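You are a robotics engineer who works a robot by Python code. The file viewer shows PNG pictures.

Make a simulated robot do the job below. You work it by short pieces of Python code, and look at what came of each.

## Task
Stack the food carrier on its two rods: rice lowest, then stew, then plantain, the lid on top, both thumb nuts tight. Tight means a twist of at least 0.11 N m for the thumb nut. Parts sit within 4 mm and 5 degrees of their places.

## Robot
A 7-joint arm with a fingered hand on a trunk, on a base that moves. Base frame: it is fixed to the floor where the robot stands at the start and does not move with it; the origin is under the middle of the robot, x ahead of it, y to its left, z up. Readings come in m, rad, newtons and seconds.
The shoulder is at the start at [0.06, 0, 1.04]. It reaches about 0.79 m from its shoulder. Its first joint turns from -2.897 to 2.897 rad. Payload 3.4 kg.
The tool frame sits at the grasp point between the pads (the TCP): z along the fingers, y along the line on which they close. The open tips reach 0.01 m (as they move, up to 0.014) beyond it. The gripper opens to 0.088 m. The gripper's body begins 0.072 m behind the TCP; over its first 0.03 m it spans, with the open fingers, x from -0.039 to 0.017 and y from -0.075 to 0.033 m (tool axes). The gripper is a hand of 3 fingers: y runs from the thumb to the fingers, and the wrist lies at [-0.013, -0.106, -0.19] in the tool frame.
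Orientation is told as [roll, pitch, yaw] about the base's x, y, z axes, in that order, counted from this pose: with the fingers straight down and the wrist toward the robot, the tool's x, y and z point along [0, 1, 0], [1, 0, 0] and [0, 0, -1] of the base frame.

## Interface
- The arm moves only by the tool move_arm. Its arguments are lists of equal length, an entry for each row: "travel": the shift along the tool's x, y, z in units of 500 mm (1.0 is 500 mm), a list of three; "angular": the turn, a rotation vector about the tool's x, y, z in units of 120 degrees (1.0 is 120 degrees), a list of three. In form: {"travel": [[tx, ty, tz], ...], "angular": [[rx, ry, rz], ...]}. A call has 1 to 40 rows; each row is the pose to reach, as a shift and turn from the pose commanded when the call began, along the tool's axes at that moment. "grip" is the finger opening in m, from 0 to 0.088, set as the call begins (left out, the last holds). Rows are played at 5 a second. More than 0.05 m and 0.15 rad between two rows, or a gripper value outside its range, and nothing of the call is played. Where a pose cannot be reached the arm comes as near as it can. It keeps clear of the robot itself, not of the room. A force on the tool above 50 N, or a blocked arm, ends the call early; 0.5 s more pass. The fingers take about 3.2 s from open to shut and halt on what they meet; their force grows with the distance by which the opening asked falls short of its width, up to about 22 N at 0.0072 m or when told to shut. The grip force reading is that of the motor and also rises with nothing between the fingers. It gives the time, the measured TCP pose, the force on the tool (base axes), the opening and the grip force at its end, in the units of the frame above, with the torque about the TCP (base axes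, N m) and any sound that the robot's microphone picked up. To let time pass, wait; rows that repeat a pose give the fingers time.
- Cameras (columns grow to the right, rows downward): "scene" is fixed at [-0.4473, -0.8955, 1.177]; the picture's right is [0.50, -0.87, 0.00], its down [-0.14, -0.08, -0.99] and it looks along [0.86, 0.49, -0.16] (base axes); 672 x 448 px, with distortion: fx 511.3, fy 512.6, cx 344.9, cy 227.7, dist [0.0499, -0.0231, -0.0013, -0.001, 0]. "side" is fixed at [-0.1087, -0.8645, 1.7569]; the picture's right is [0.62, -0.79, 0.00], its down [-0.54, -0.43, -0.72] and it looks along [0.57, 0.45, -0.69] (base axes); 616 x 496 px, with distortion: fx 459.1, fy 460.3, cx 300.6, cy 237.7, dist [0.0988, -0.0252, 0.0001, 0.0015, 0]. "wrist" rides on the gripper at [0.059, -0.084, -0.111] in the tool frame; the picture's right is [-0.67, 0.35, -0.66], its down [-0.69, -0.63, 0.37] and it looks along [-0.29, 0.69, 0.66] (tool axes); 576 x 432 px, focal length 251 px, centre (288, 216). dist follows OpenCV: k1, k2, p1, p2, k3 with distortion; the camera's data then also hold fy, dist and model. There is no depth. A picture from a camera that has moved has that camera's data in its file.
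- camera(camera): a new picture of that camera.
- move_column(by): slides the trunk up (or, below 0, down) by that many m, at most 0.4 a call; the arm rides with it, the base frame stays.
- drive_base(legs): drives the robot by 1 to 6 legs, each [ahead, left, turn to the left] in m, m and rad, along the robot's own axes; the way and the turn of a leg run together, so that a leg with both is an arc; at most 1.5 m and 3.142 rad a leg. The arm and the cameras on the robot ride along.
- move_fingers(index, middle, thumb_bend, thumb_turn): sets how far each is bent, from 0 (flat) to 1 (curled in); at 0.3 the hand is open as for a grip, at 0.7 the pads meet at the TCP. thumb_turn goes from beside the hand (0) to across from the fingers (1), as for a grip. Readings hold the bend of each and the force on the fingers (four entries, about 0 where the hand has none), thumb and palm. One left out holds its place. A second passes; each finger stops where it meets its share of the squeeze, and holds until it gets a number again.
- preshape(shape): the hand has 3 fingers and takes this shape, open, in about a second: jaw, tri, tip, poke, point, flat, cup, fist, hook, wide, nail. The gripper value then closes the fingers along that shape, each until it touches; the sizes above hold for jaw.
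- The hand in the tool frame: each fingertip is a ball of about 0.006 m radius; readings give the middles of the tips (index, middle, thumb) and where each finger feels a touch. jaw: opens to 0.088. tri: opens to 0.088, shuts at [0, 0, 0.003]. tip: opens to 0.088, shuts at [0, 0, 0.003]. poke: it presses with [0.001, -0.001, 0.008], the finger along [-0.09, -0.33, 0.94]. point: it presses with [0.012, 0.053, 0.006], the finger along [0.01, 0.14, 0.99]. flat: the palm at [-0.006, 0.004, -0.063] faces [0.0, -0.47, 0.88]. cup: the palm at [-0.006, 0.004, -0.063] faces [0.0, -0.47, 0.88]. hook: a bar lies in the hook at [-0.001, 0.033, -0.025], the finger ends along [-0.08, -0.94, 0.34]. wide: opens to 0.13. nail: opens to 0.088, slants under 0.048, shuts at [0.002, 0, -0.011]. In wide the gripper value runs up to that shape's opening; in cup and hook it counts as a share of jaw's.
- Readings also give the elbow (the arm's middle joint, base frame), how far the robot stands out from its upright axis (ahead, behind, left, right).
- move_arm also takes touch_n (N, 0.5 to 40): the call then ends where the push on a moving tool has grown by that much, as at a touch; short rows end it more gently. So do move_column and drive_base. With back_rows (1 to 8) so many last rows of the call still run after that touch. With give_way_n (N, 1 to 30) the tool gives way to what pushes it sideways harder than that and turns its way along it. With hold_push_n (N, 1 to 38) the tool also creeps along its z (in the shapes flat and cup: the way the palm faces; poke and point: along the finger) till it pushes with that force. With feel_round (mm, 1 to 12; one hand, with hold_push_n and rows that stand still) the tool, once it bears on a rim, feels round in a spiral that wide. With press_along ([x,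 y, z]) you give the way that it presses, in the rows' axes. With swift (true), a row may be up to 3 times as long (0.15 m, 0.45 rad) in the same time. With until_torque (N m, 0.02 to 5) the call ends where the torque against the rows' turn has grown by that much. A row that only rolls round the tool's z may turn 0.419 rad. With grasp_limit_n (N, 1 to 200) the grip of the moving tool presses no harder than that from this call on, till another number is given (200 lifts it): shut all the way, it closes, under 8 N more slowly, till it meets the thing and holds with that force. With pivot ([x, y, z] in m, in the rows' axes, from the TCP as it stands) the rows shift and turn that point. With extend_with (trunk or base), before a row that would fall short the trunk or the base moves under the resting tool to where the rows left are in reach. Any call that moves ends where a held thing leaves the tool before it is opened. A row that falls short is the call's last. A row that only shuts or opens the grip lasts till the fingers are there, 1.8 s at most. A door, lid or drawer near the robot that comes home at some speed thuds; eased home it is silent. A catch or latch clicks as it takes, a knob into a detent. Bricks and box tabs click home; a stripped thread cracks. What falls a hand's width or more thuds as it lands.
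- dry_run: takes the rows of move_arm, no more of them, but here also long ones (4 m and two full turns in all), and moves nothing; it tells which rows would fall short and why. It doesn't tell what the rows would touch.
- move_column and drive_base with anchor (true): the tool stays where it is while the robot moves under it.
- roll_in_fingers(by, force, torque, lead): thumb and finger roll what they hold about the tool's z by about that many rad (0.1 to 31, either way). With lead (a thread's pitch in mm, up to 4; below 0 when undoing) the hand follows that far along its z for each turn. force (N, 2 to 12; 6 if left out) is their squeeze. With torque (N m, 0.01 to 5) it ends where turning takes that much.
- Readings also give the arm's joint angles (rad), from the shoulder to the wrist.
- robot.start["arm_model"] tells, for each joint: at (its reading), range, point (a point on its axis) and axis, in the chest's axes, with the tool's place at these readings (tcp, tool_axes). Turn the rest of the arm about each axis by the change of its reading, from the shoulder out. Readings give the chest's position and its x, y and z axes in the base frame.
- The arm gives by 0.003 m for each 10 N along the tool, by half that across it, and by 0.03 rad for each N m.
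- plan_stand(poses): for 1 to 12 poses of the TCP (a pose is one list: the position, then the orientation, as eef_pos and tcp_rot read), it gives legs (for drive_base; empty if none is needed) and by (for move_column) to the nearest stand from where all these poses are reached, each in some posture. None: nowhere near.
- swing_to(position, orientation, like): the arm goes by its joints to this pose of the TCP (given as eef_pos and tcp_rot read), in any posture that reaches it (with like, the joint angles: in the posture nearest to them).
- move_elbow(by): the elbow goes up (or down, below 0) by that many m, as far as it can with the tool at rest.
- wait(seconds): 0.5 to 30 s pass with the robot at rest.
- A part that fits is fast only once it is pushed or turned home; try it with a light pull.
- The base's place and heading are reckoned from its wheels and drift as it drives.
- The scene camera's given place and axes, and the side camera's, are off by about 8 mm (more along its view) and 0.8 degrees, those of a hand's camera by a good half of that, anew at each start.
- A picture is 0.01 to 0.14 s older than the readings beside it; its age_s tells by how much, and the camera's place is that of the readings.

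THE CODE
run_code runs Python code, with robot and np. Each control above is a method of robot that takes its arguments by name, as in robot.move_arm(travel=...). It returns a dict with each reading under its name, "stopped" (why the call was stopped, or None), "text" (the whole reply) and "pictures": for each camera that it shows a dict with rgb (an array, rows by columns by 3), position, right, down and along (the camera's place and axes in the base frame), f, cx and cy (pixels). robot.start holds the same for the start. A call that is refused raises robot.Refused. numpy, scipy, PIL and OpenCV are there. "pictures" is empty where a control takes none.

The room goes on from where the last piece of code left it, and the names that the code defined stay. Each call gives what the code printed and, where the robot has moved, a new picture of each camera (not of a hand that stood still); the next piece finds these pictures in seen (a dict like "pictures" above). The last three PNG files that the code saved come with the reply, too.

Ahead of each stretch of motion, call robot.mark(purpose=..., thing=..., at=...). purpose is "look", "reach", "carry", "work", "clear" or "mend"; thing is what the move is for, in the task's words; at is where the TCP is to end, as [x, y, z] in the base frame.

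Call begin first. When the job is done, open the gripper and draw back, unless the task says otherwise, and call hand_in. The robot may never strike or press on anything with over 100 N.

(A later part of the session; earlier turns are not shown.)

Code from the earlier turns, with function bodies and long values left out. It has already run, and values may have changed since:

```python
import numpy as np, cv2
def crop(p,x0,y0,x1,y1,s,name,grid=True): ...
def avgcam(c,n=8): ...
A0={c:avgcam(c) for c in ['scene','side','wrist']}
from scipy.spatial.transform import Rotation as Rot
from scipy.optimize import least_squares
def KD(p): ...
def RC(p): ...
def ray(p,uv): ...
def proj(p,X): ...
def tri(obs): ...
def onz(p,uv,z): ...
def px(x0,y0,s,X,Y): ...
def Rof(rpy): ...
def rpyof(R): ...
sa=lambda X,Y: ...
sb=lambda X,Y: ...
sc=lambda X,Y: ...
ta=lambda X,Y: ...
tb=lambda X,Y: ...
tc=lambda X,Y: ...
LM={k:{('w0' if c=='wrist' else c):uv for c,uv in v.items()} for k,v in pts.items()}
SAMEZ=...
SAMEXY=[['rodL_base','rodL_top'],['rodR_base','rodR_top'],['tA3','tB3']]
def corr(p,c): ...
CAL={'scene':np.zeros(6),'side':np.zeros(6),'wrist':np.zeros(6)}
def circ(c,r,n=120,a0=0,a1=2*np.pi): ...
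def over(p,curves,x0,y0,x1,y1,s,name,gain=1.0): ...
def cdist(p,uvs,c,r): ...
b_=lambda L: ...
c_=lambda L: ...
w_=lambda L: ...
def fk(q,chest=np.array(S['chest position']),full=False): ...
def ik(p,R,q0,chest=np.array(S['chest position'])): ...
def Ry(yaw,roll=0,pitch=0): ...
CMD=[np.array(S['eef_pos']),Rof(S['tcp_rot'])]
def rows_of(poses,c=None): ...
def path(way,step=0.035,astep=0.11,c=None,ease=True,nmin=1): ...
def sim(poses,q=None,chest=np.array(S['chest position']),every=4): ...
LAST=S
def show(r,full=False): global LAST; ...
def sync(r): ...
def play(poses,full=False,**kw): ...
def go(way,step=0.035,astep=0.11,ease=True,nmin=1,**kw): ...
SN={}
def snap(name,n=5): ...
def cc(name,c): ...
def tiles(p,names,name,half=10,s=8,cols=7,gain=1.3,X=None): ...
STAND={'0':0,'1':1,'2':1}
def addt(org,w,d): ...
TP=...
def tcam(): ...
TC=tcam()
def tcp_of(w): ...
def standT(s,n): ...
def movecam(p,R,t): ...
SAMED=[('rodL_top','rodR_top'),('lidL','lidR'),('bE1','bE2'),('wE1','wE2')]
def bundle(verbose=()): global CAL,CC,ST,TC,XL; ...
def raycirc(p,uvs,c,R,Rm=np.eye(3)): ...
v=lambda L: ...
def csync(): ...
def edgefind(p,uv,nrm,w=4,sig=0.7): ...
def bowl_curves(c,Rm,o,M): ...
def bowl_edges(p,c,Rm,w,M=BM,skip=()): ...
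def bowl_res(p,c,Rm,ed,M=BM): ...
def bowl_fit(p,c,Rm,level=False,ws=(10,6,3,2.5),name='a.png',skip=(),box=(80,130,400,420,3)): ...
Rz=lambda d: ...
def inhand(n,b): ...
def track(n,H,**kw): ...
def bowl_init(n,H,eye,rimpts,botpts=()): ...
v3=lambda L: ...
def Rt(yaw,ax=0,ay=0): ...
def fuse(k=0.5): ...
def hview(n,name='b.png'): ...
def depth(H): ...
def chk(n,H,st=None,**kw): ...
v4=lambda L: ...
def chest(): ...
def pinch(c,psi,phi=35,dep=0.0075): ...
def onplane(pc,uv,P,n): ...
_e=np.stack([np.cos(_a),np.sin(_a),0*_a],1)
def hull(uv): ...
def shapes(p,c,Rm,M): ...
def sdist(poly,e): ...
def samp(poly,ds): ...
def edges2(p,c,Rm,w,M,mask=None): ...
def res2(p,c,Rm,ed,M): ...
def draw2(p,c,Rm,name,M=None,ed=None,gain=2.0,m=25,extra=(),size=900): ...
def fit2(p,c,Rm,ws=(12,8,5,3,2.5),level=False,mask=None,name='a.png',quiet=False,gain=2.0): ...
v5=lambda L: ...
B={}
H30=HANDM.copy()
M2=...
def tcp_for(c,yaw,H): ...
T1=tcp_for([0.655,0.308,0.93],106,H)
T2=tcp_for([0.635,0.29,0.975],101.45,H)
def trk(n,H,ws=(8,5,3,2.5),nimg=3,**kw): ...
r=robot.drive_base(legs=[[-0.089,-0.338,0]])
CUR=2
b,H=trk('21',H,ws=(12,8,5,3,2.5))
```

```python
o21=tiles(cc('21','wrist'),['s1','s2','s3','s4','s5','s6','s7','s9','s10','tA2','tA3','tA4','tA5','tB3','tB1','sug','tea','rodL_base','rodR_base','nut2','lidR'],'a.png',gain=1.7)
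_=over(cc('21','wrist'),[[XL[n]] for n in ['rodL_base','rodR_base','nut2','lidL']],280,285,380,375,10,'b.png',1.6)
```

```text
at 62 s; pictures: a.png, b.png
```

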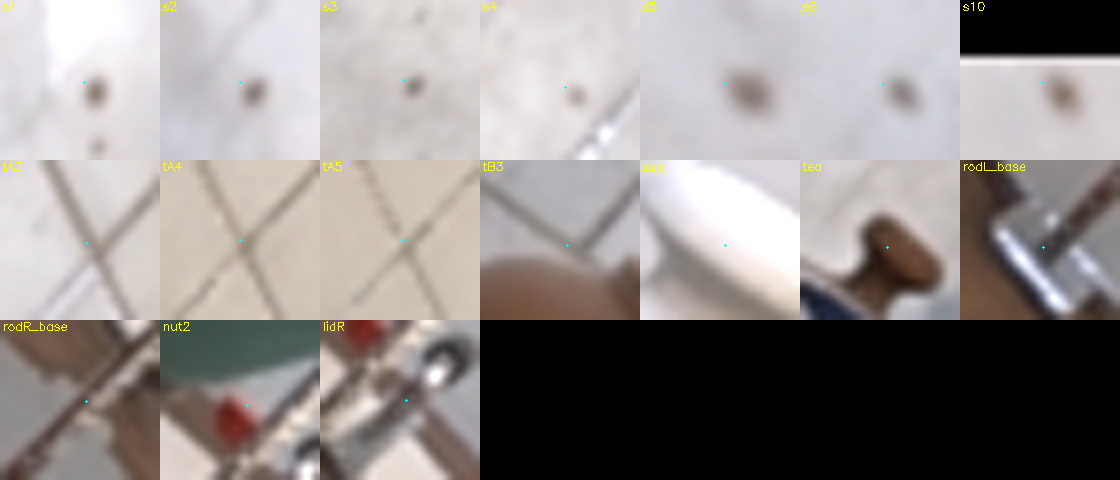

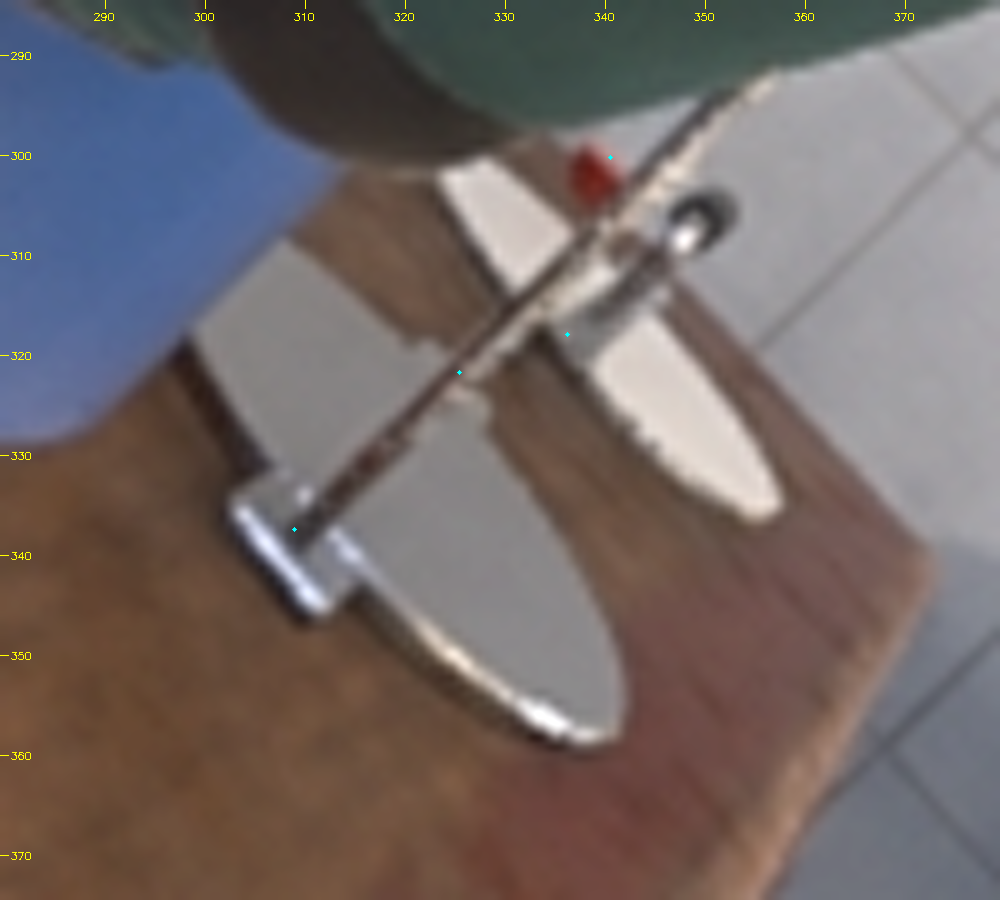

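```python
addt(o21,'w21',dict(s1=(96,92),s2=(254,93),s3=(414,87),s4=(576,96),s5=(749,93),s6=(902,94),s10=(1061,93),tA3=(98,254),tA4=(246,248),tA5=(406,249),tB3=(580,251),rodL_base=(1049,247)))
import inspect
def bundle(verbose=(),sw=(.0007,.0018)):
    global CAL,XL,CC,ST,TC
    TC=tcam()
    names=list(LM); ws=sorted({c for v in LM.values() for c in v if c[0]=='w'}); ns=max(STAND.values())
    X0=[XL[n] if n in XL else tri([(cc(c[1:],'wrist') if c[0]=='w' else CC[c],uv) for c,uv in LM[n].items()])[0] for n in names]
    nw=len(ws); o1=18+3*ns; off=o1+6*nw
    x0=np.r_[CAL['scene'],CAL['side'],CAL['wrist'],np.zeros(3*ns+6*nw),np.ravel(X0)]
    idx={n:i for i,n in enumerate(names)}
    ob={c:([idx[n] for n in names if c in LM[n]],np.array([LM[n][c] for n in names if c in LM[n]])) for c in ['scene','side']+ws}
    st=lambda x:np.r_[np.zeros(3),x[18:o1]].reshape(-1,3)
    def cams(x):
        C={'scene':corr(A0['scene'],x[:6]),'side':corr(A0['side'],x[6:12])}
        for i,w in enumerate(ws): C[w]=movecam(corr(corr(SN[w[1:]]['wrist'],x[12:18]),x[o1+6*i:o1+6+6*i]),*standT(st(x)[STAND[w[1:]]],w[1:]))
        return C
    TPW=[(lambda a:a[0]+a[1]@t[2])(tcp_of(SN[t[0]]['wrist'])) for t in TP]
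    def f(x):
        C=cams(x);X=x[off:].reshape(-1,3);r=[]
        for (n,c,_,uv,sg),P in zip(TP,TPW):
            if c=='wrist': r.append((proj(corr(SN[n]['wrist'],x[12:18]),P)-uv)/sg)
            else:
                R,t=standT(st(x)[STAND[n]],n); r.append((proj(C[c],R@P+t)-uv)/sg)
        for c,(ii,uv) in ob.items(): r.append(((proj(C[c],X[ii])-uv)/0.3).ravel())
        sg=np.array([.005,.005,.01,.009,.009,.009])
        r+= [x[:6]/sg,x[6:12]/sg,x[12:18]/(sg*.55),(np.diff(st(x),axis=0)/[.008,.008,.012]).ravel(),(x[o1:off].reshape(-1,6)/np.repeat(sw,3)).ravel()]
        for g in SAMEZ:
            z=X[[idx[n] for n in g],2]; r.append((z-z.mean())/0.0005)
        for a,b in SAMEXY: r.append((X[idx[a],:2]-X[idx[b],:2])/0.0005)
        dd=np.array([np.linalg.norm(X[idx[a]]-X[idx[b]]) for a,b in SAMED]); r.append((dd-dd.mean())/0.0005)
        return np.concatenate(r)
    s=least_squares(f,x0,loss='soft_l1',f_scale=2,x_scale=0.001,max_nfev=30)
    x=s.x;CAL={'scene':x[:6],'side':x[6:12],'wrist':x[12:18]};CC=cams(x);ST=st(x)
    XL={n:x[off:].reshape(-1,3)[i] for n,i in idx.items()}
    sd=np.sqrt(np.diag(np.linalg.pinv(s.jac.T@s.jac)))
    print('cost',s.cost,len(s.fun)-len(x),'TC',TC[0])
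    for i,k in enumerate(CAL): print(k,CAL[k],'sd',sd[6*i:6*i+6])
    print('stands',ST[1:],sd[18:o1])
    for n in names:
        e={c:list(map(float,(proj(CC[c],XL[n])-uv).round(1))) for c,uv in LM[n].items()}
        if n.startswith(verbose) or np.abs(list(e.values())).max()>0.8: print(n,XL[n],(sd[off:].reshape(-1,3)[idx[n]]*1000).round(1),e)
    print([np.linalg.norm(XL[a]-XL[b]).round(4) for a,b in SAMED])
bundle(('rod',))
def w2r(X,n):
    R,t=standT(ST[STAND[n]],n); return (np.array(X)-t)@R
def fc(n,c):
    R,t=standT(ST[STAND[n]],n); return movecam(cc(n,c),R.T,-R.T@t)
RL=w2r(XL['rodL_top'],'21');RR=w2r(XL['rodR_top'],'21');RM=(RL+RR)/2;RY=np.degrees(np.arctan2(*(RL-RR)[1::-1]));print(RL,RR,RM,RY)
b,H=trk('21',H,name=None); fuse(1.0)
A=tcp_for(np.r_[RM[:2],1.085],RY,H)
w=path([tcp_for([0.535,-0.19,1.075],RY-3,H),A],step=0.022,astep=0.05)
d=robot.dry_run(**rows_of(w+path([tcp_for(np.r_[RM[:2],0.89],RY,H)],c=A,ease=False)));print(d['text'])
if 'every row' in d['text']:
    play(w,full=True); b,H=trk('22',H,ws=(12,8,5,3,2.5))
    rods=lambda:[np.linspace(r,r-[0,0,0.18],19) for r in (RL,RR)]
    for c,nm in (('side','b.png'),('scene','c.png')): draw2(fc('22',c),*b,nm,gain=1.5,extra=rods())
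```

```text
cost 46.800222744425405 239 TC [ 0.0587 -0.084  -0.1112]
scene [ 0.0074 -0.0056 -0.     -0.0065 -0.0164  0.0015] sd [0.0022 0.0012 0.0021 0.0011 0.0023 0.0012]
side [-0.0036 -0.003   0.004   0.0017  0.0041  0.0029] sd [0.002  0.0014 0.0021 0.0011 0.0019 0.0018]
wrist [-0.002  -0.0011 -0.0073 -0.0003  0.0064 -0.0022] sd [0.0006 0.0006 0.0009 0.0016 0.0016 0.0015]
stands [[ 0.0013  0.0009 -0.0003]
 [-0.0002  0.0014  0.002 ]] [0.0012 0.0015 0.0023 0.0016 0.0036 0.0041]
rodL_base [ 0.5143 -0.33    0.8377] [1.2 1.3 0.9] {'scene': [-0.3, -0.4], 'side': [0.3, -0.1], 'w0': [-0.8, 0.0], 'w21': [-0.0, 0.1]}
rodL_top [ 0.5142 -0.3295  1.0194] [1.2 1.2 0.8] {'scene': [0.0, -0.1], 'side': [0.0, 0.3], 'w0': [0.2, -0.2]}
rodR_base [ 0.547  -0.4918  0.8378] [1.5 1.4 1. ] {'scene': [0.3, 0.2], 'side': [-0.0, -0.2]}
rodR_top [ 0.5472 -0.4919  1.0199] [1.5 1.4 0.8] {'scene': [0.1, 0.1], 'side': [-0.0, 0.2]}
wE1 [0.4145 0.0911 0.8738] [1.3 1.4 0.8] {'scene': [0.9, -0.2], 'side': [0.0, -0.1], 'w0': [-0.1, 0.2], 'w1': [-0.5, -0.0]}
[np.float64(0.1658), np.float64(0.1665), np.float64(0.1662), np.float64(0.1662)]
[ 0.5142 -0.332   1.0194] [ 0.5469 -0.4945  1.0199] [ 0.5305 -0.4133  1.0197] 101.36348335748671
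bowl [ 0.5405 -0.0502  0.9716] rpy [-0.59 -1.89 94.74] med 0.16 eyes [0.5337 0.0329 0.9628] [ 0.5474 -0.1324  0.9573]
   moved in hand (bowl axes) mm [ 0.1  0.1 -0. ] deg [0.02 0.05 0.03] depth [ 6.9  7.8 15.3]
   fuse d [-0.3  0.2 -0.7] [-0.01 -0.03  0.01]
every row is in reach
fingertips at the last pose, as now bent (base frame): [[0.48, -0.377, 0.882], [0.473, -0.389, 0.882], [0.469, -0.375, 0.874]]
clock: 67.1
eef_pos: [0.4721, -0.3774, 1.0755]
tcp_rot: [0.046, -0.728, -0.607]
ft_force: [0.4, 0.3, -4.6]
wrist_torque: [0.26, 0.09, 0.03]
gripper_width: 0.0014
gripper_force: 21.9
shape: jaw
bend: [0.7, 0.73, 0.72, 0.94]
finger forces: [21.5, 0.0, 0.1, 0.0, 24.5, 0.0]
fingertips: [[0.0057, 0.0059, 0.0026], [-0.0092, 0.0002, -0.001], [0.0148, -0.0032, 0.0003]]
touch: [[0.0088, 0.0082, -0.0033], -, [0.0104, -0.0038, 0.0052]]
joint angles: [1.881, -1.037, 1.321, 2.271, -0.672, -0.461, 1.63]
elbow: [0.1092, -0.0262, 1.1807]
joints allow a turn about the tool's z of: [3.142, -6.283]
trunk travel left (down, up): [-0.513, 0.077]
robot x, y, heading: [-0.0528, -0.2274, -0.005]
stands out: [0.542, 0.272, 0.282, 0.281]
chest position: [-0.0508, -0.2245, 1.0392]
chest axes: [[1.0, -0.0058, 0.0], [0.0058, 1.0, -0.0006], [0.0, 0.0006, 1.0]]
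bowl [ 0.5241 -0.4152  1.0896] rpy [  2.9    1.91 102.54] med 0.75 eyes [ 0.5056 -0.3348  1.0753] [ 0.5416 -0.4967  1.0808]
    a.png box 152 144 4
   moved in hand (bowl axes) mm [1.3 5.3 4.2] deg [3.03 2.07 1.31] depth [11.6 14.2 15.2]
    b.png box 254 170 7
    c.png box 313 156 7
at 67 s; pictures: scene, wrist, side, a.png, b.png, c.png
```

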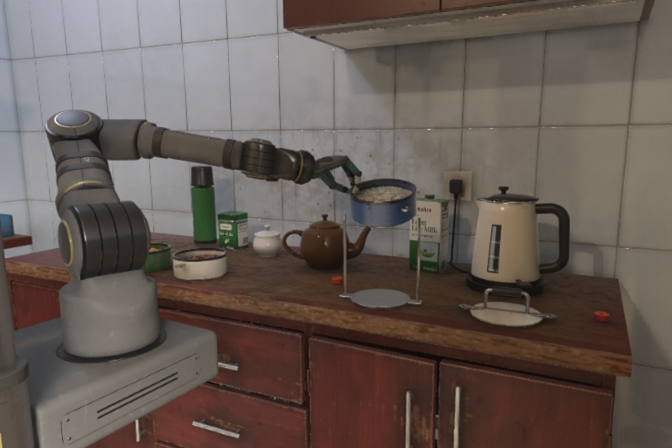

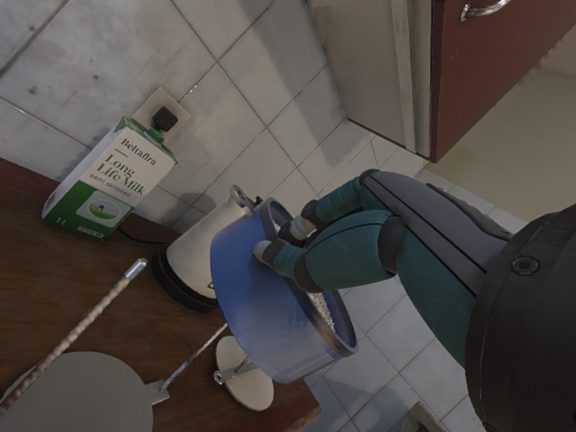

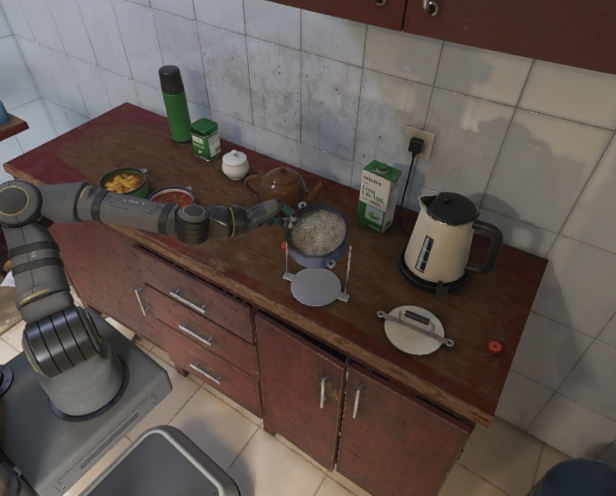

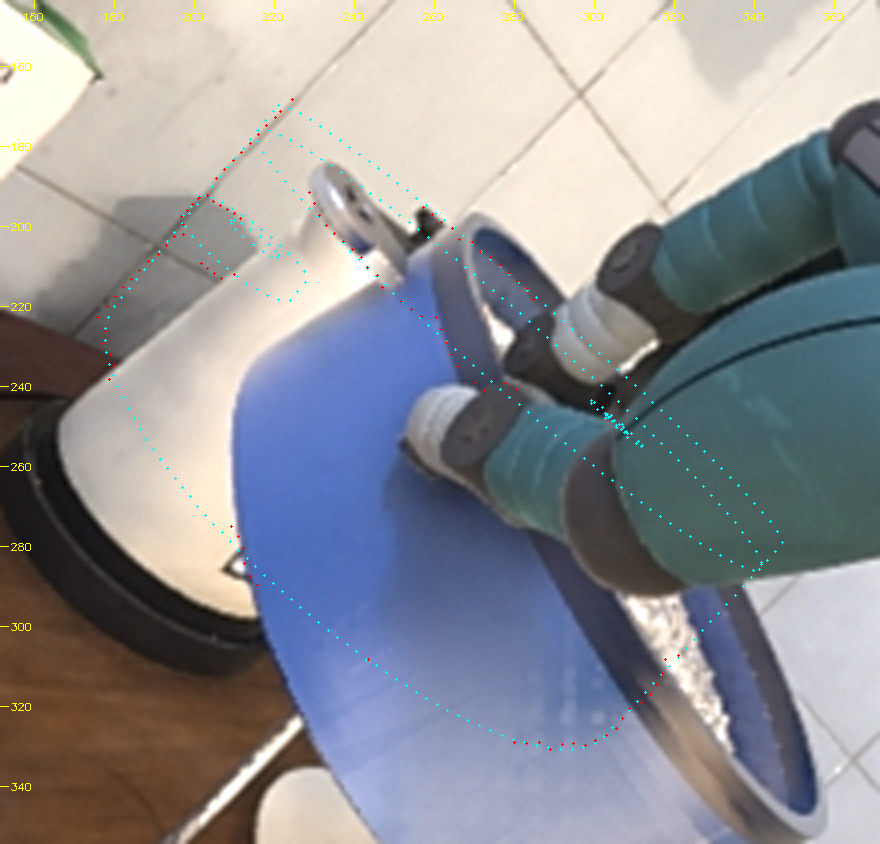

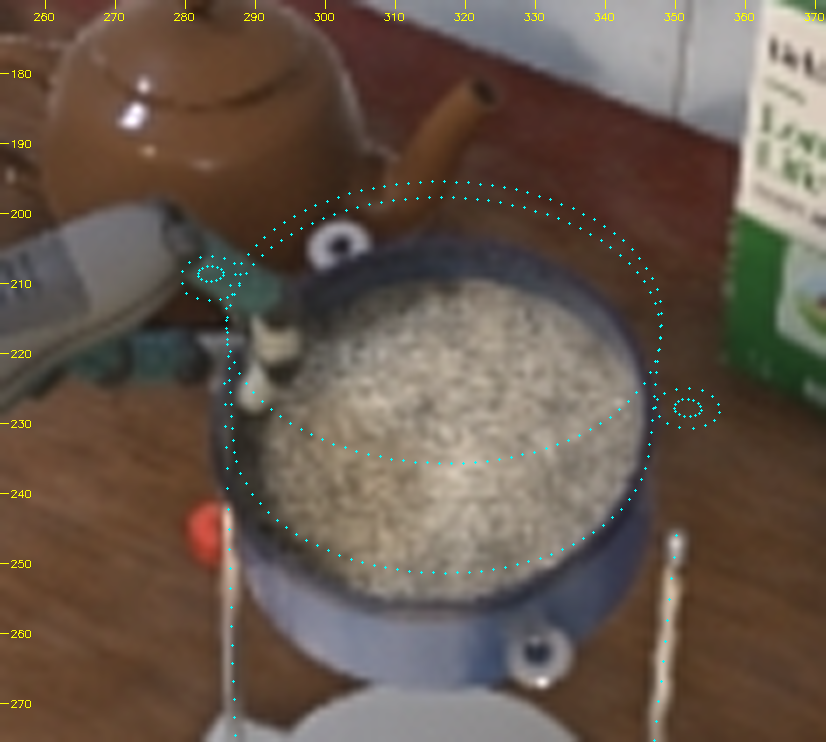

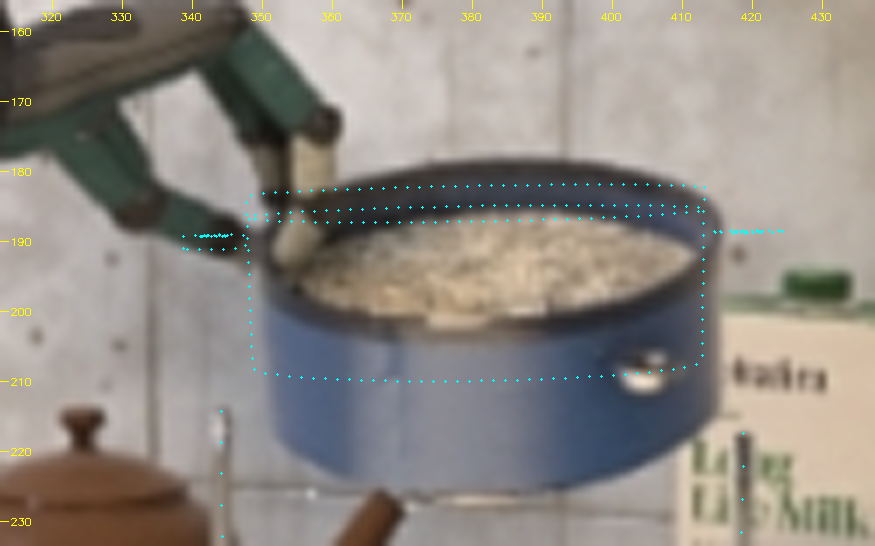

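```python
def init2(n,c0,R1,box,**ed):
    w=cc(n,'wrist'); ed={k:np.array([px(*box,*a) for a in L]) for k,L in ed.items()}; c0=np.array(c0,float)
    s=least_squares(lambda x:res2(w,c0+x[:3],Rot.from_rotvec(x[3:]).as_matrix()@R1,ed,M2),np.zeros(6),x_scale=[.001]*3+[.02]*3);x=s.x;print('init',s.fun.round(1))
    return inhand(n,(c0+x[:3],Rot.from_rotvec(x[3:]).as_matrix()@R1))
e2=tri([(fc('22','side'),px(254,170,7,538,653)),(fc('22','scene'),px(313,156,7,643,370))]);e1=tri([(fc('22','side'),px(254,170,7,340,245)),(cc('22','wrist'),px(152,144,4,355,200))]);print(e1,e2)
ex=e1[0]-e2[0];ex/=np.linalg.norm(ex);ey=np.cross([0,0,1],ex);ey/=np.linalg.norm(ey);R1=np.stack([ex,ey,np.cross(ex,ey)],1)
H=init2('22',(e1[0]+e2[0])/2+R1[:,2]*.012,R1,(152,144,4),body=[(480,213),(550,285),(300,328),(234,440),(260,620),(330,780),(770,640),(828,810)],eye=[(310,180),(330,162),(335,235)],band=[(445,345),(590,640),(700,790)])
b,H=trk('22',H,ws=(5,3,2.5))
for c,nm in (('side','b.png'),('scene','c.png')): draw2(fc('22',c),*b,nm,gain=1.5,extra=rods())
print('lowest',(b[0]+(_e*.068+[0,0,-.051])@b[1].T)[:,2].min(),'rods in bowl',b[1].T@(RL-b[0]),b[1].T@(RR-b[0]))
print('tips in bowl',(np.array(LAST['fingertips'])-H[0])@H[1])
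```

```text
(array([ 0.5343, -0.3662,  1.0848]), [array([-0. , -0.1]), array([-0. ,  0.3])]) (array([ 0.452 , -0.5043,  1.0507]), [array([-0.2, -0.1]), array([0.3, 0. ])])
init [ 0.8 -0.8  0.  -1.5 -0.1  1.  -0.  -0.1 -0.1  0.4  0.3  0.6  0.1 -0.5]
bowl [ 0.4877 -0.4376  1.08  ] rpy [-10.57 -11.02  58.6 ] med 0.22 eyes [ 0.5331 -0.3673  1.0846] [ 0.4482 -0.5063  1.0529]
    a.png box 183 159 3
   moved in hand (bowl axes) mm [-0.7 -1.6 -0.6] deg [-0.34 -0.18 -0.27] depth [3.8 1.3 8. ]
    b.png box 258 176 7
    c.png box 323 153 7
lowest 1.0129224308274005 rods in bowl [ 0.0904  0.0464 -0.072 ] [-0.029  -0.0686 -0.0693]
tips in bowl [[ 0.0473  0.0398 -0.0038]
 [ 0.0326  0.0465 -0.0013]
 [ 0.0558  0.0488 -0.008 ]]
at 67 s; pictures: a.png, b.png, c.png
```

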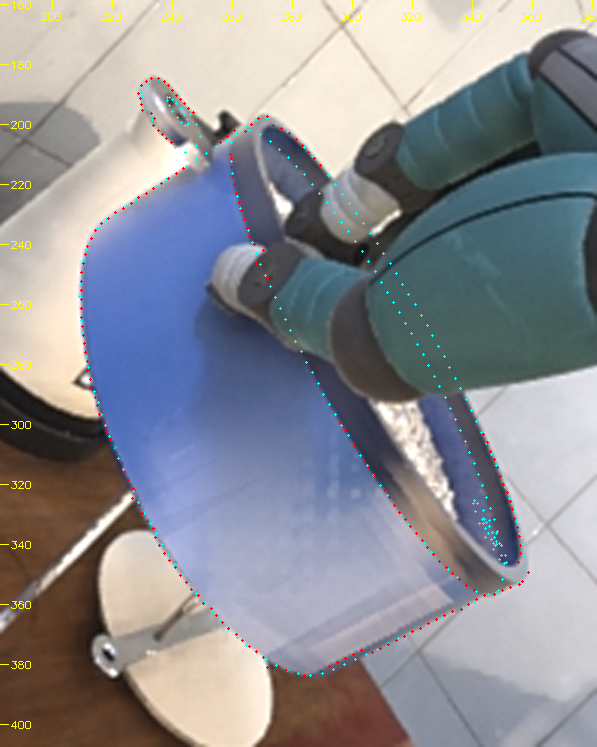

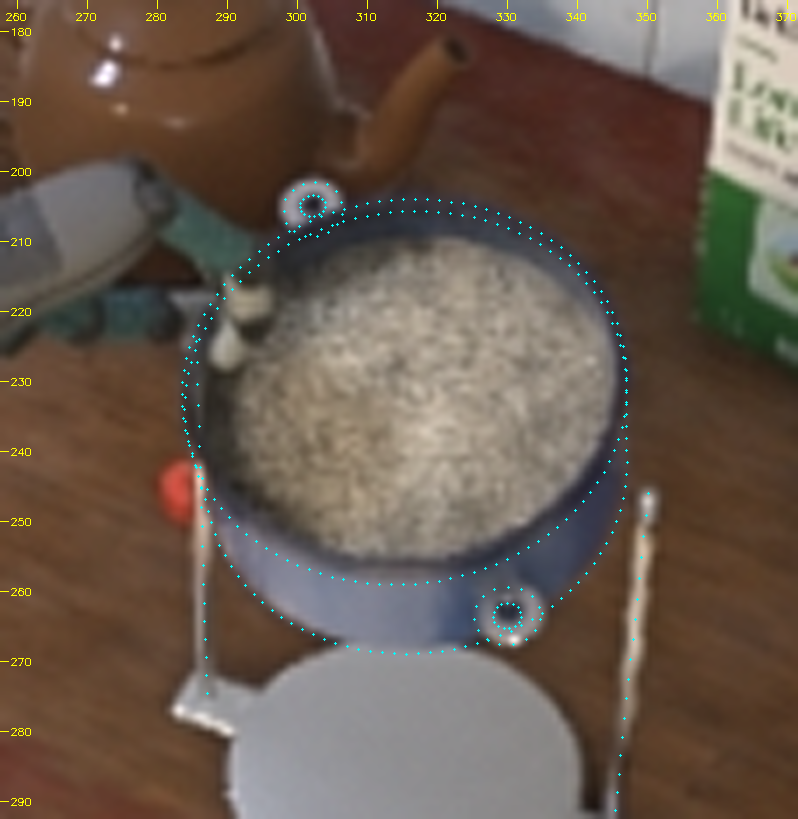

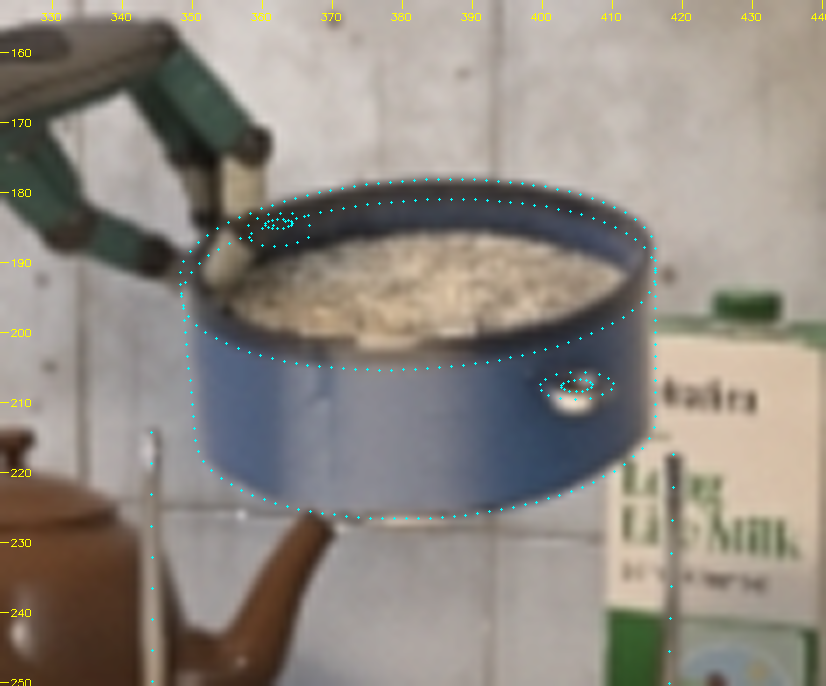

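```python
fuse(0.6)
p=CMD[0].copy();R=CMD[1]
it=p+R@np.array(LAST['fingertips'][0]); dz=0.8852-it[2]; print(it,dz)
end=p+[0.012,0.018,dz]
robot.mark(purpose='mend',thing='rice bowl',at=list(map(float,end)))
zs=np.array([.006,.018,.038,.063,.088,.112,.132,.147,.158,.168,.177,.185,.190,.193]);zs*=dz/zs[-1]
xy=np.minimum(1,np.array([.2,.5,.8,.95]+[1]*10))
play([(p+[0.012*f,0.018*f,z],R) for f,z in zip(xy,zs)],full=True)
snap('23',3);STAND['23']=2
_=crop(np.clip(SN['23']['wrist']['rgb']*2.0,0,255),150,140,400,400,4,'a.png')
_=over(fc('23','side'),rods(),255,210,375,320,8,'b.png',1.5)
_=over(fc('23','scene'),rods(),310,205,440,320,8,'c.png',1.5)
```

```text
fuse d [-0.8 -2.   0.2] [ 0.16 -0.11 -0.19]
[ 0.4806 -0.3753  1.0779] -0.19265555179749239
clock: 70.5
eef_pos: [0.4837, -0.3577, 0.8845]
tcp_rot: [0.044, -0.732, -0.604]
ft_force: [1.1, 2.1, -1.6]
wrist_torque: [0.04, 0.17, 0.07]
gripper_width: 0.0026
gripper_force: 7.1
shape: jaw
bend: [0.71, 0.73, 0.74, 0.95]
finger forces: [13.1, 4.5, 0.0, 0.1, 17.8, 0.0]
fingertips: [[0.0018, 0.0055, 0.0016], [-0.0082, 0.0023, -0.0004], [0.0119, 0.0007, -0.0016]]
touch: [[0.005, 0.0082, -0.005], [-0.0126, -0.0007, 0.0055], [0.0095, -0.0003, 0.0047]]
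joint angles: [2.068, -1.325, 1.95, 2.262, 0.361, -0.611, 1.096]
elbow: [0.1609, -0.015, 1.0889]
joints allow a turn about the tool's z of: [0.524, -5.411]
trunk travel left (down, up): [-0.513, 0.077]
robot x, y, heading: [-0.0528, -0.2273, -0.005]
stands out: [0.553, 0.272, 0.284, 0.281]
chest position: [-0.0506, -0.2241, 1.0384]
chest axes: [[1.0, -0.0058, 0.0002], [0.0058, 1.0, -0.0011], [-0.0002, 0.0011, 1.0]]
at 71 s; pictures: scene, wrist, side, a.png, b.png, c.png
```

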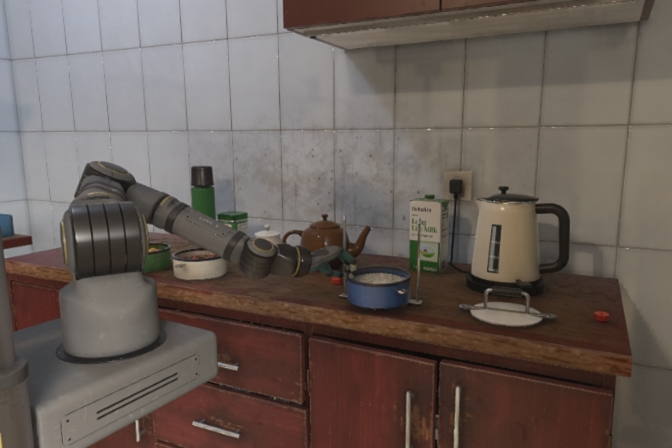

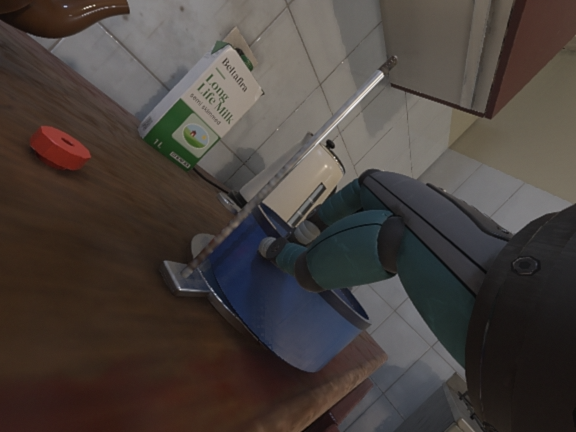

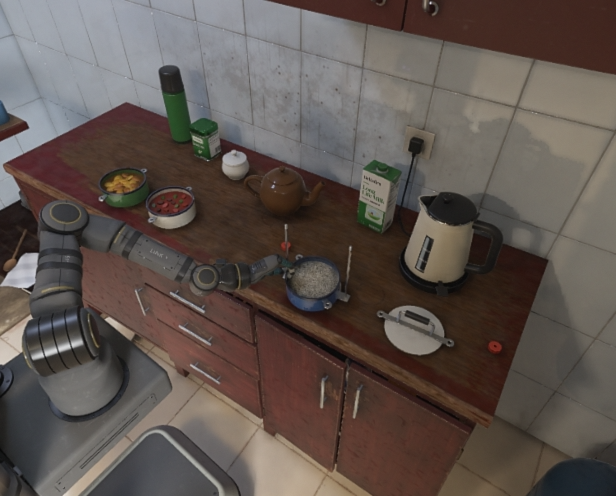

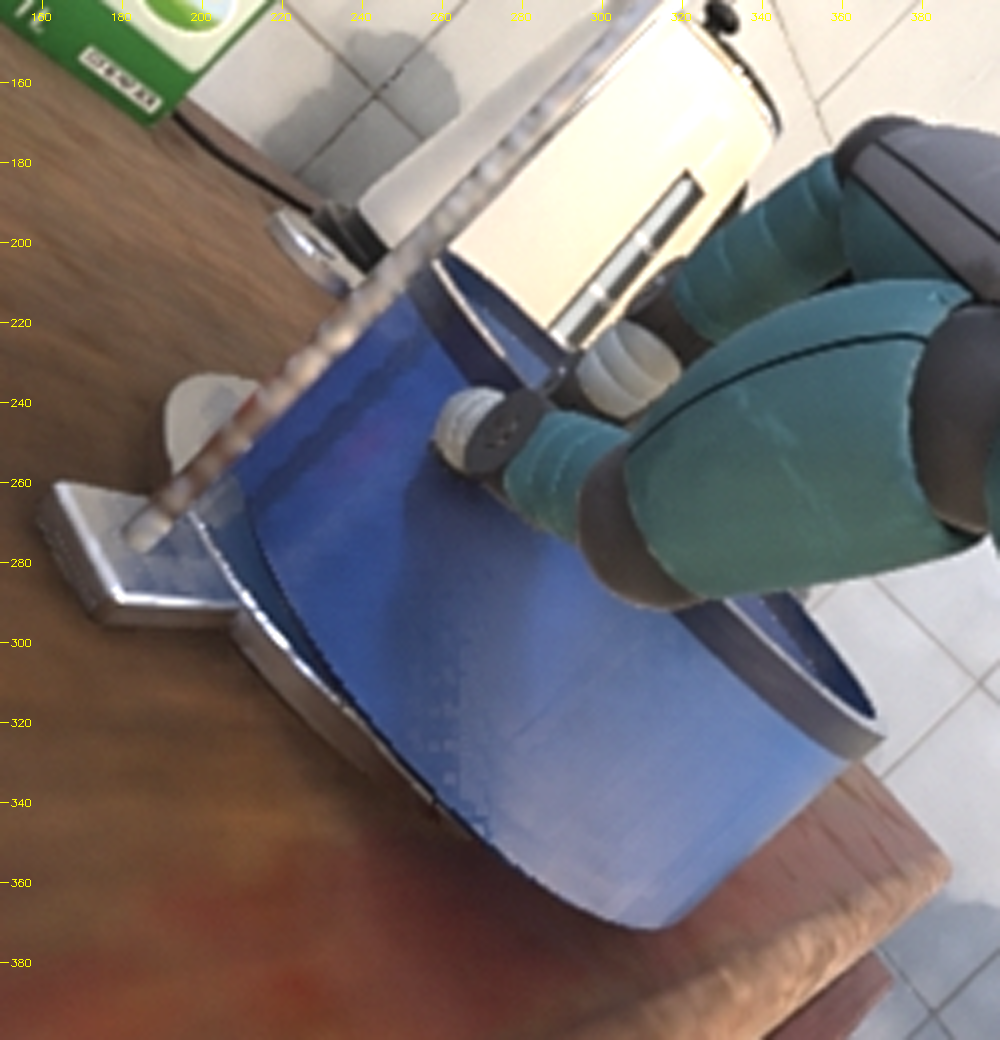

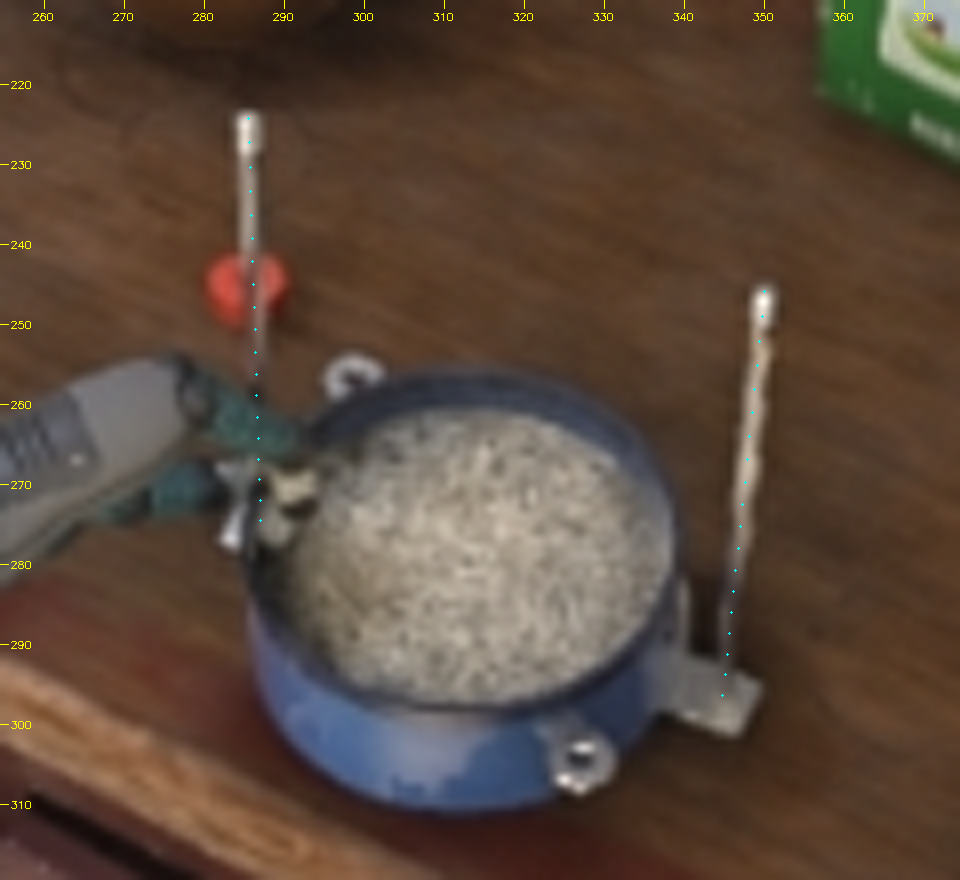

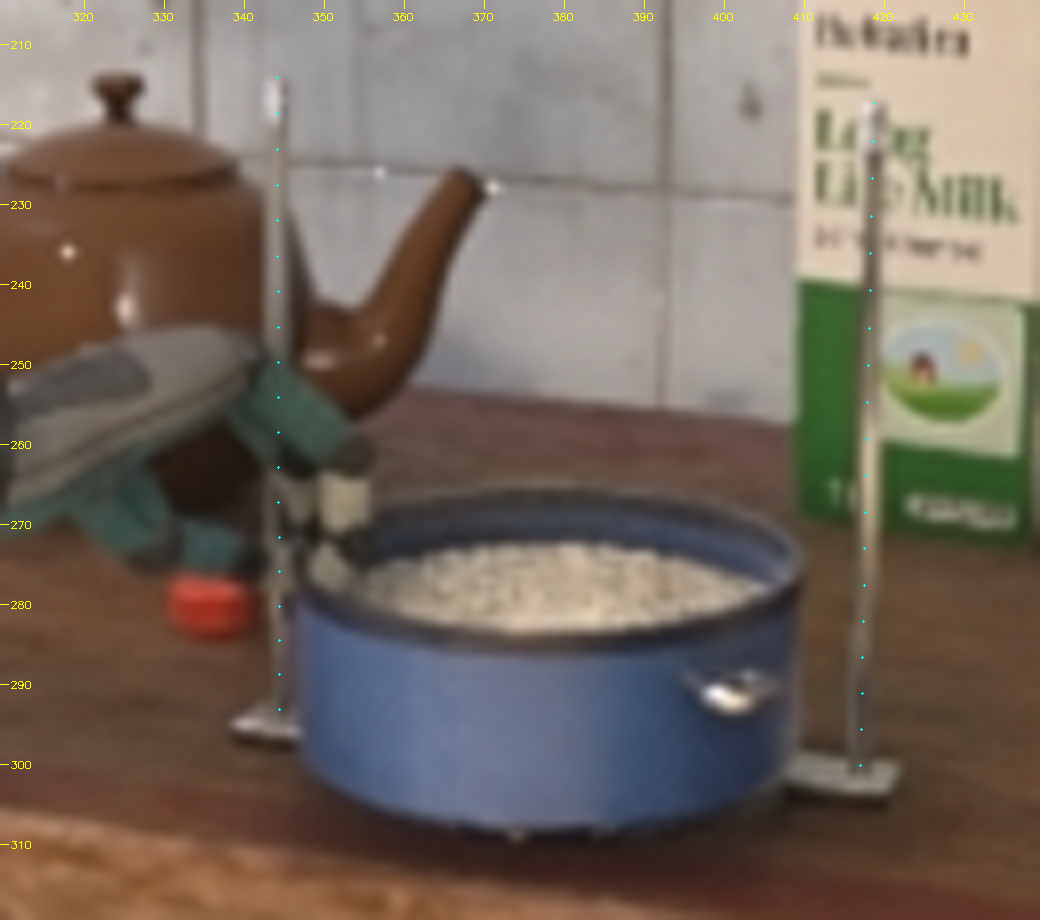

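```python
H=init2('23',[0.50,-0.419,0.889],Rz(60),(150,140,4),body=[(447,251),(520,310),(800,600),(860,685),(885,738),(800,812),(700,900),(640,929),(540,885),(400,757),(290,608),(243,495)],eye=[(268,222),(285,207),(300,272),(330,240)],band=[(450,345),(700,645),(790,725)])
b,H=trk('23',H,ws=(4,3,2.5))
for c,nm in (('side','b.png'),): draw2(fc('23',c),*b,nm,gain=1.5,extra=rods())
z=(b[0]+(_e*.068+[0,0,-.0506])@b[1].T)[:,2];print(z.min(),z.max())
_=over(cc('23','wrist'),rods()+[circ(np.r_[RM[:2],0.8378],0.068),circ(w2r(XL['nut1'],'23'),0.012)],0,20,420,380,3,'c.png',1.8)
```

```text
init [-1.1 -0.6  1.  -0.  -0.1 -0.1 -0.1 -0.   0.1 -0.1  0.2 -0.4  0.3  0.3  0.9  0.4 -1.7  0.6  0.4]
bowl [ 0.5088 -0.4184  0.8955] rpy [-1.41 -1.44 61.71] med 0.22 eyes [ 0.5485 -0.3452  0.886 ] [ 0.4699 -0.4913  0.8819]
    a.png box 183 166 3
   moved in hand (bowl axes) mm [-0.3 -0.4 -0.2] deg [ 0.14 -0.04 -1.21] depth [6.9 7.5 7.6]
    b.png box 259 229 8
0.8425890575679847 0.847363491723894
at 71 s; pictures: a.png, b.png, c.png
```

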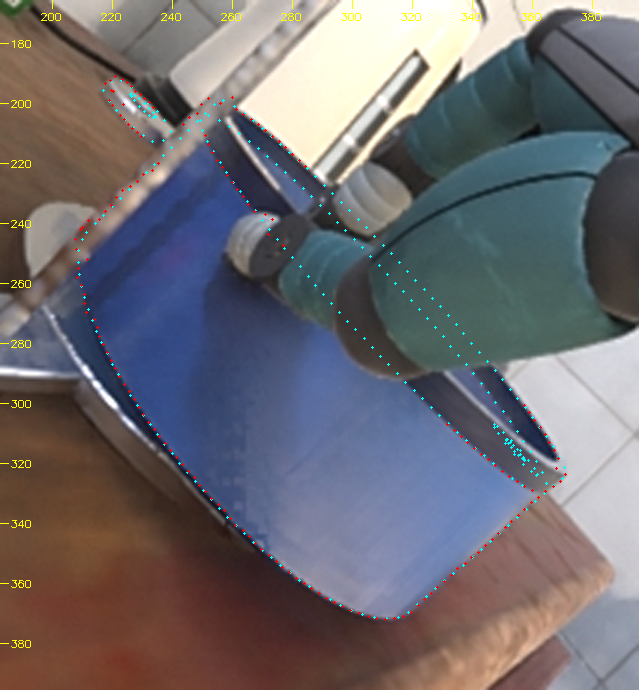

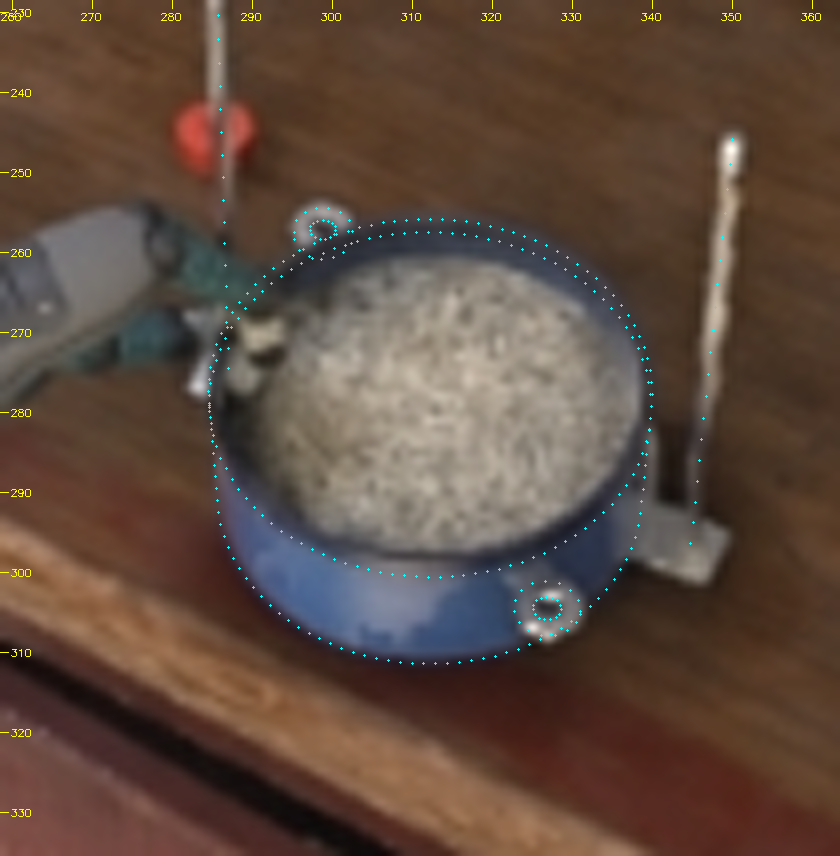

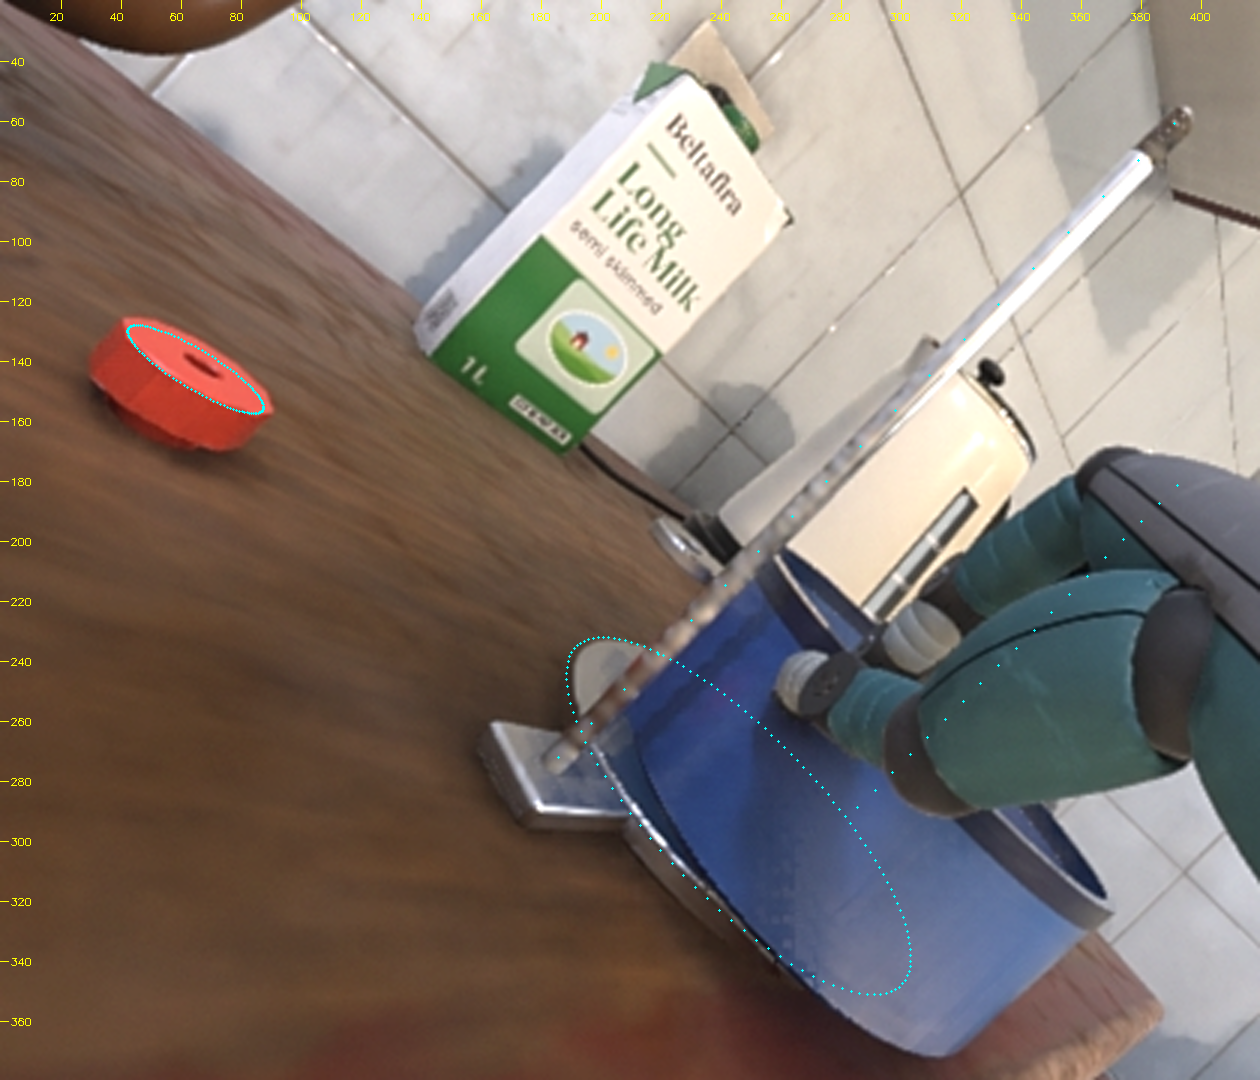

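```python
fuse(0.6)
go([(CMD[0]-[0,0,0.004],CMD[1])],step=0.004,ease=False)
play([(CMD[0],CMD[1])],grip=0.03)
b,H=trk('24',inhand('23',(b[0]+[0,0,0.002],b[1])),mask=H30,level=True)
def pinch(c,psi,phi=38,rho=8,dep=0.0072):
    d=np.array([np.cos(np.radians(psi)),np.sin(np.radians(psi)),0]); R=Rot.from_rotvec(-d*np.radians(rho)).as_matrix()@Rt(psi,-phi)
    ft=np.array(c)-d*0.0605-[0,0,dep]
    return ft-R@np.array([-0.002,0.0068,0.003]),R
G=pinch(b[0],-50);print(G[0],G[1][:,0],CMD[0],LAST['fingertips'])
A=pinch(np.r_[RM[:2],1.04],-10,44);Z=pinch(np.r_[RM[:2],0.892],-10,44)
w=path([G],step=.015)+path([(G[0]+[0,0,0.15],G[1]),A],c=G,step=.03)+path([Z],c=A,step=.03)
sim(w,chest=chest());print(robot.dry_run(**rows_of(w))['text'])
```

```text
fuse d [-0.2  0.9  2.3] [-0.14 -0.19  0.01]
t 71.6 stop None pos [0.4828, -0.3584, 0.8831] rot [  2.69 -42.06 -34.72] F [-1.5, 2.1, 6.9] T [0.1, 0.04, 0.03] w 0.0038 14.4 ff [12.1, 4.1, 0.0, 0.0, 15.1, 0.1]
   cmd [ 0.4842 -0.3581  0.8804] [  2.53 -41.88 -34.62] q [2.1, -1.279, 1.986, 2.26, 0.41, -0.642, 1.012]
t 74.6 stop None pos [0.4831, -0.3581, 0.8834] rot [  2.58 -42.   -34.84] F [-0.1, 0.4, -0.4] T [0.01, 0.02, 0.02] w 0.0294 0.0 ff [0.0, 0.0, 0.0, 0.0, 0.2, 0.0]
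   cmd [ 0.4842 -0.3581  0.8804] [  2.53 -41.88 -34.62] q [2.096, -1.276, 1.984, 2.262, 0.407, -0.639, 1.011]
bowl [ 0.5002 -0.4199  0.8932] rpy [ 0.    0.   49.86] med 0.2 eyes [ 0.5537 -0.3565  0.8816] [ 0.4467 -0.4834  0.8816]
    a.png box 187 171 3
   moved in hand (bowl axes) mm [-4.4  7.  -1.5] deg [  1.2    1.72 -11.75] depth [-1.9 -1.  25.5]
[ 0.458  -0.367   0.8839] [ 0.7586  0.6365 -0.1392] [ 0.4842 -0.3581  0.8804] [[0.0046, 0.0213, 0.0039], [-0.009, 0.0204, 0.0037], [0.0009, -0.021, 0.0026]]
0 [ 0.482  -0.3588  0.8807] [ 2.09 -1.29  1.98  2.26  0.43 -0.6   1.  ] 0.0 elbow [ 0.16 -0.02  1.1 ]
4 [ 0.4602 -0.3662  0.8836] [ 1.93 -1.44  1.86  2.2   0.56 -0.11  0.92] 0.0 elbow [0.13 0.01 1.06]
8 [ 0.458  -0.367   0.9416] [ 1.89 -1.3   1.71  2.22  0.57 -0.02  0.71] 0.0 elbow [0.12 0.01 1.11]
12 [ 0.4582 -0.3676  1.0339] [ 1.79 -1.    1.47  2.24  0.38 -0.03  0.53] 0.0 elbow [ 0.09 -0.02  1.18]
16 [ 0.4616 -0.3855  1.0325] [ 1.94 -0.43  1.51  2.38 -0.18 -0.63  0.44] 0.0 elbow [ 0.08 -0.13  1.28]
20 [ 0.4644 -0.3999  1.0201] [ 2.38 -0.38  1.78  2.33 -0.54 -0.91  0.55] 0.0 elbow [ 0.11 -0.18  1.28]
24 [ 0.4644 -0.3999  0.9116] [ 2.71 -0.81  2.17  2.32 -0.23 -1.26  0.56] 0.0 elbow [ 0.21 -0.16  1.21]
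26 [ 0.4644 -0.3999  0.882 ] [ 2.76 -0.91  2.25  2.28 -0.15 -1.32  0.55] 0.0 elbow [ 0.22 -0.17  1.18]
every row is in reach
fingertips at the last pose, as now bent (base frame): [[0.483, -0.397, 0.891], [0.48, -0.411, 0.893], [0.45, -0.4, 0.864]]
at 75 s; pictures: scene, wrist, side, a.png
```

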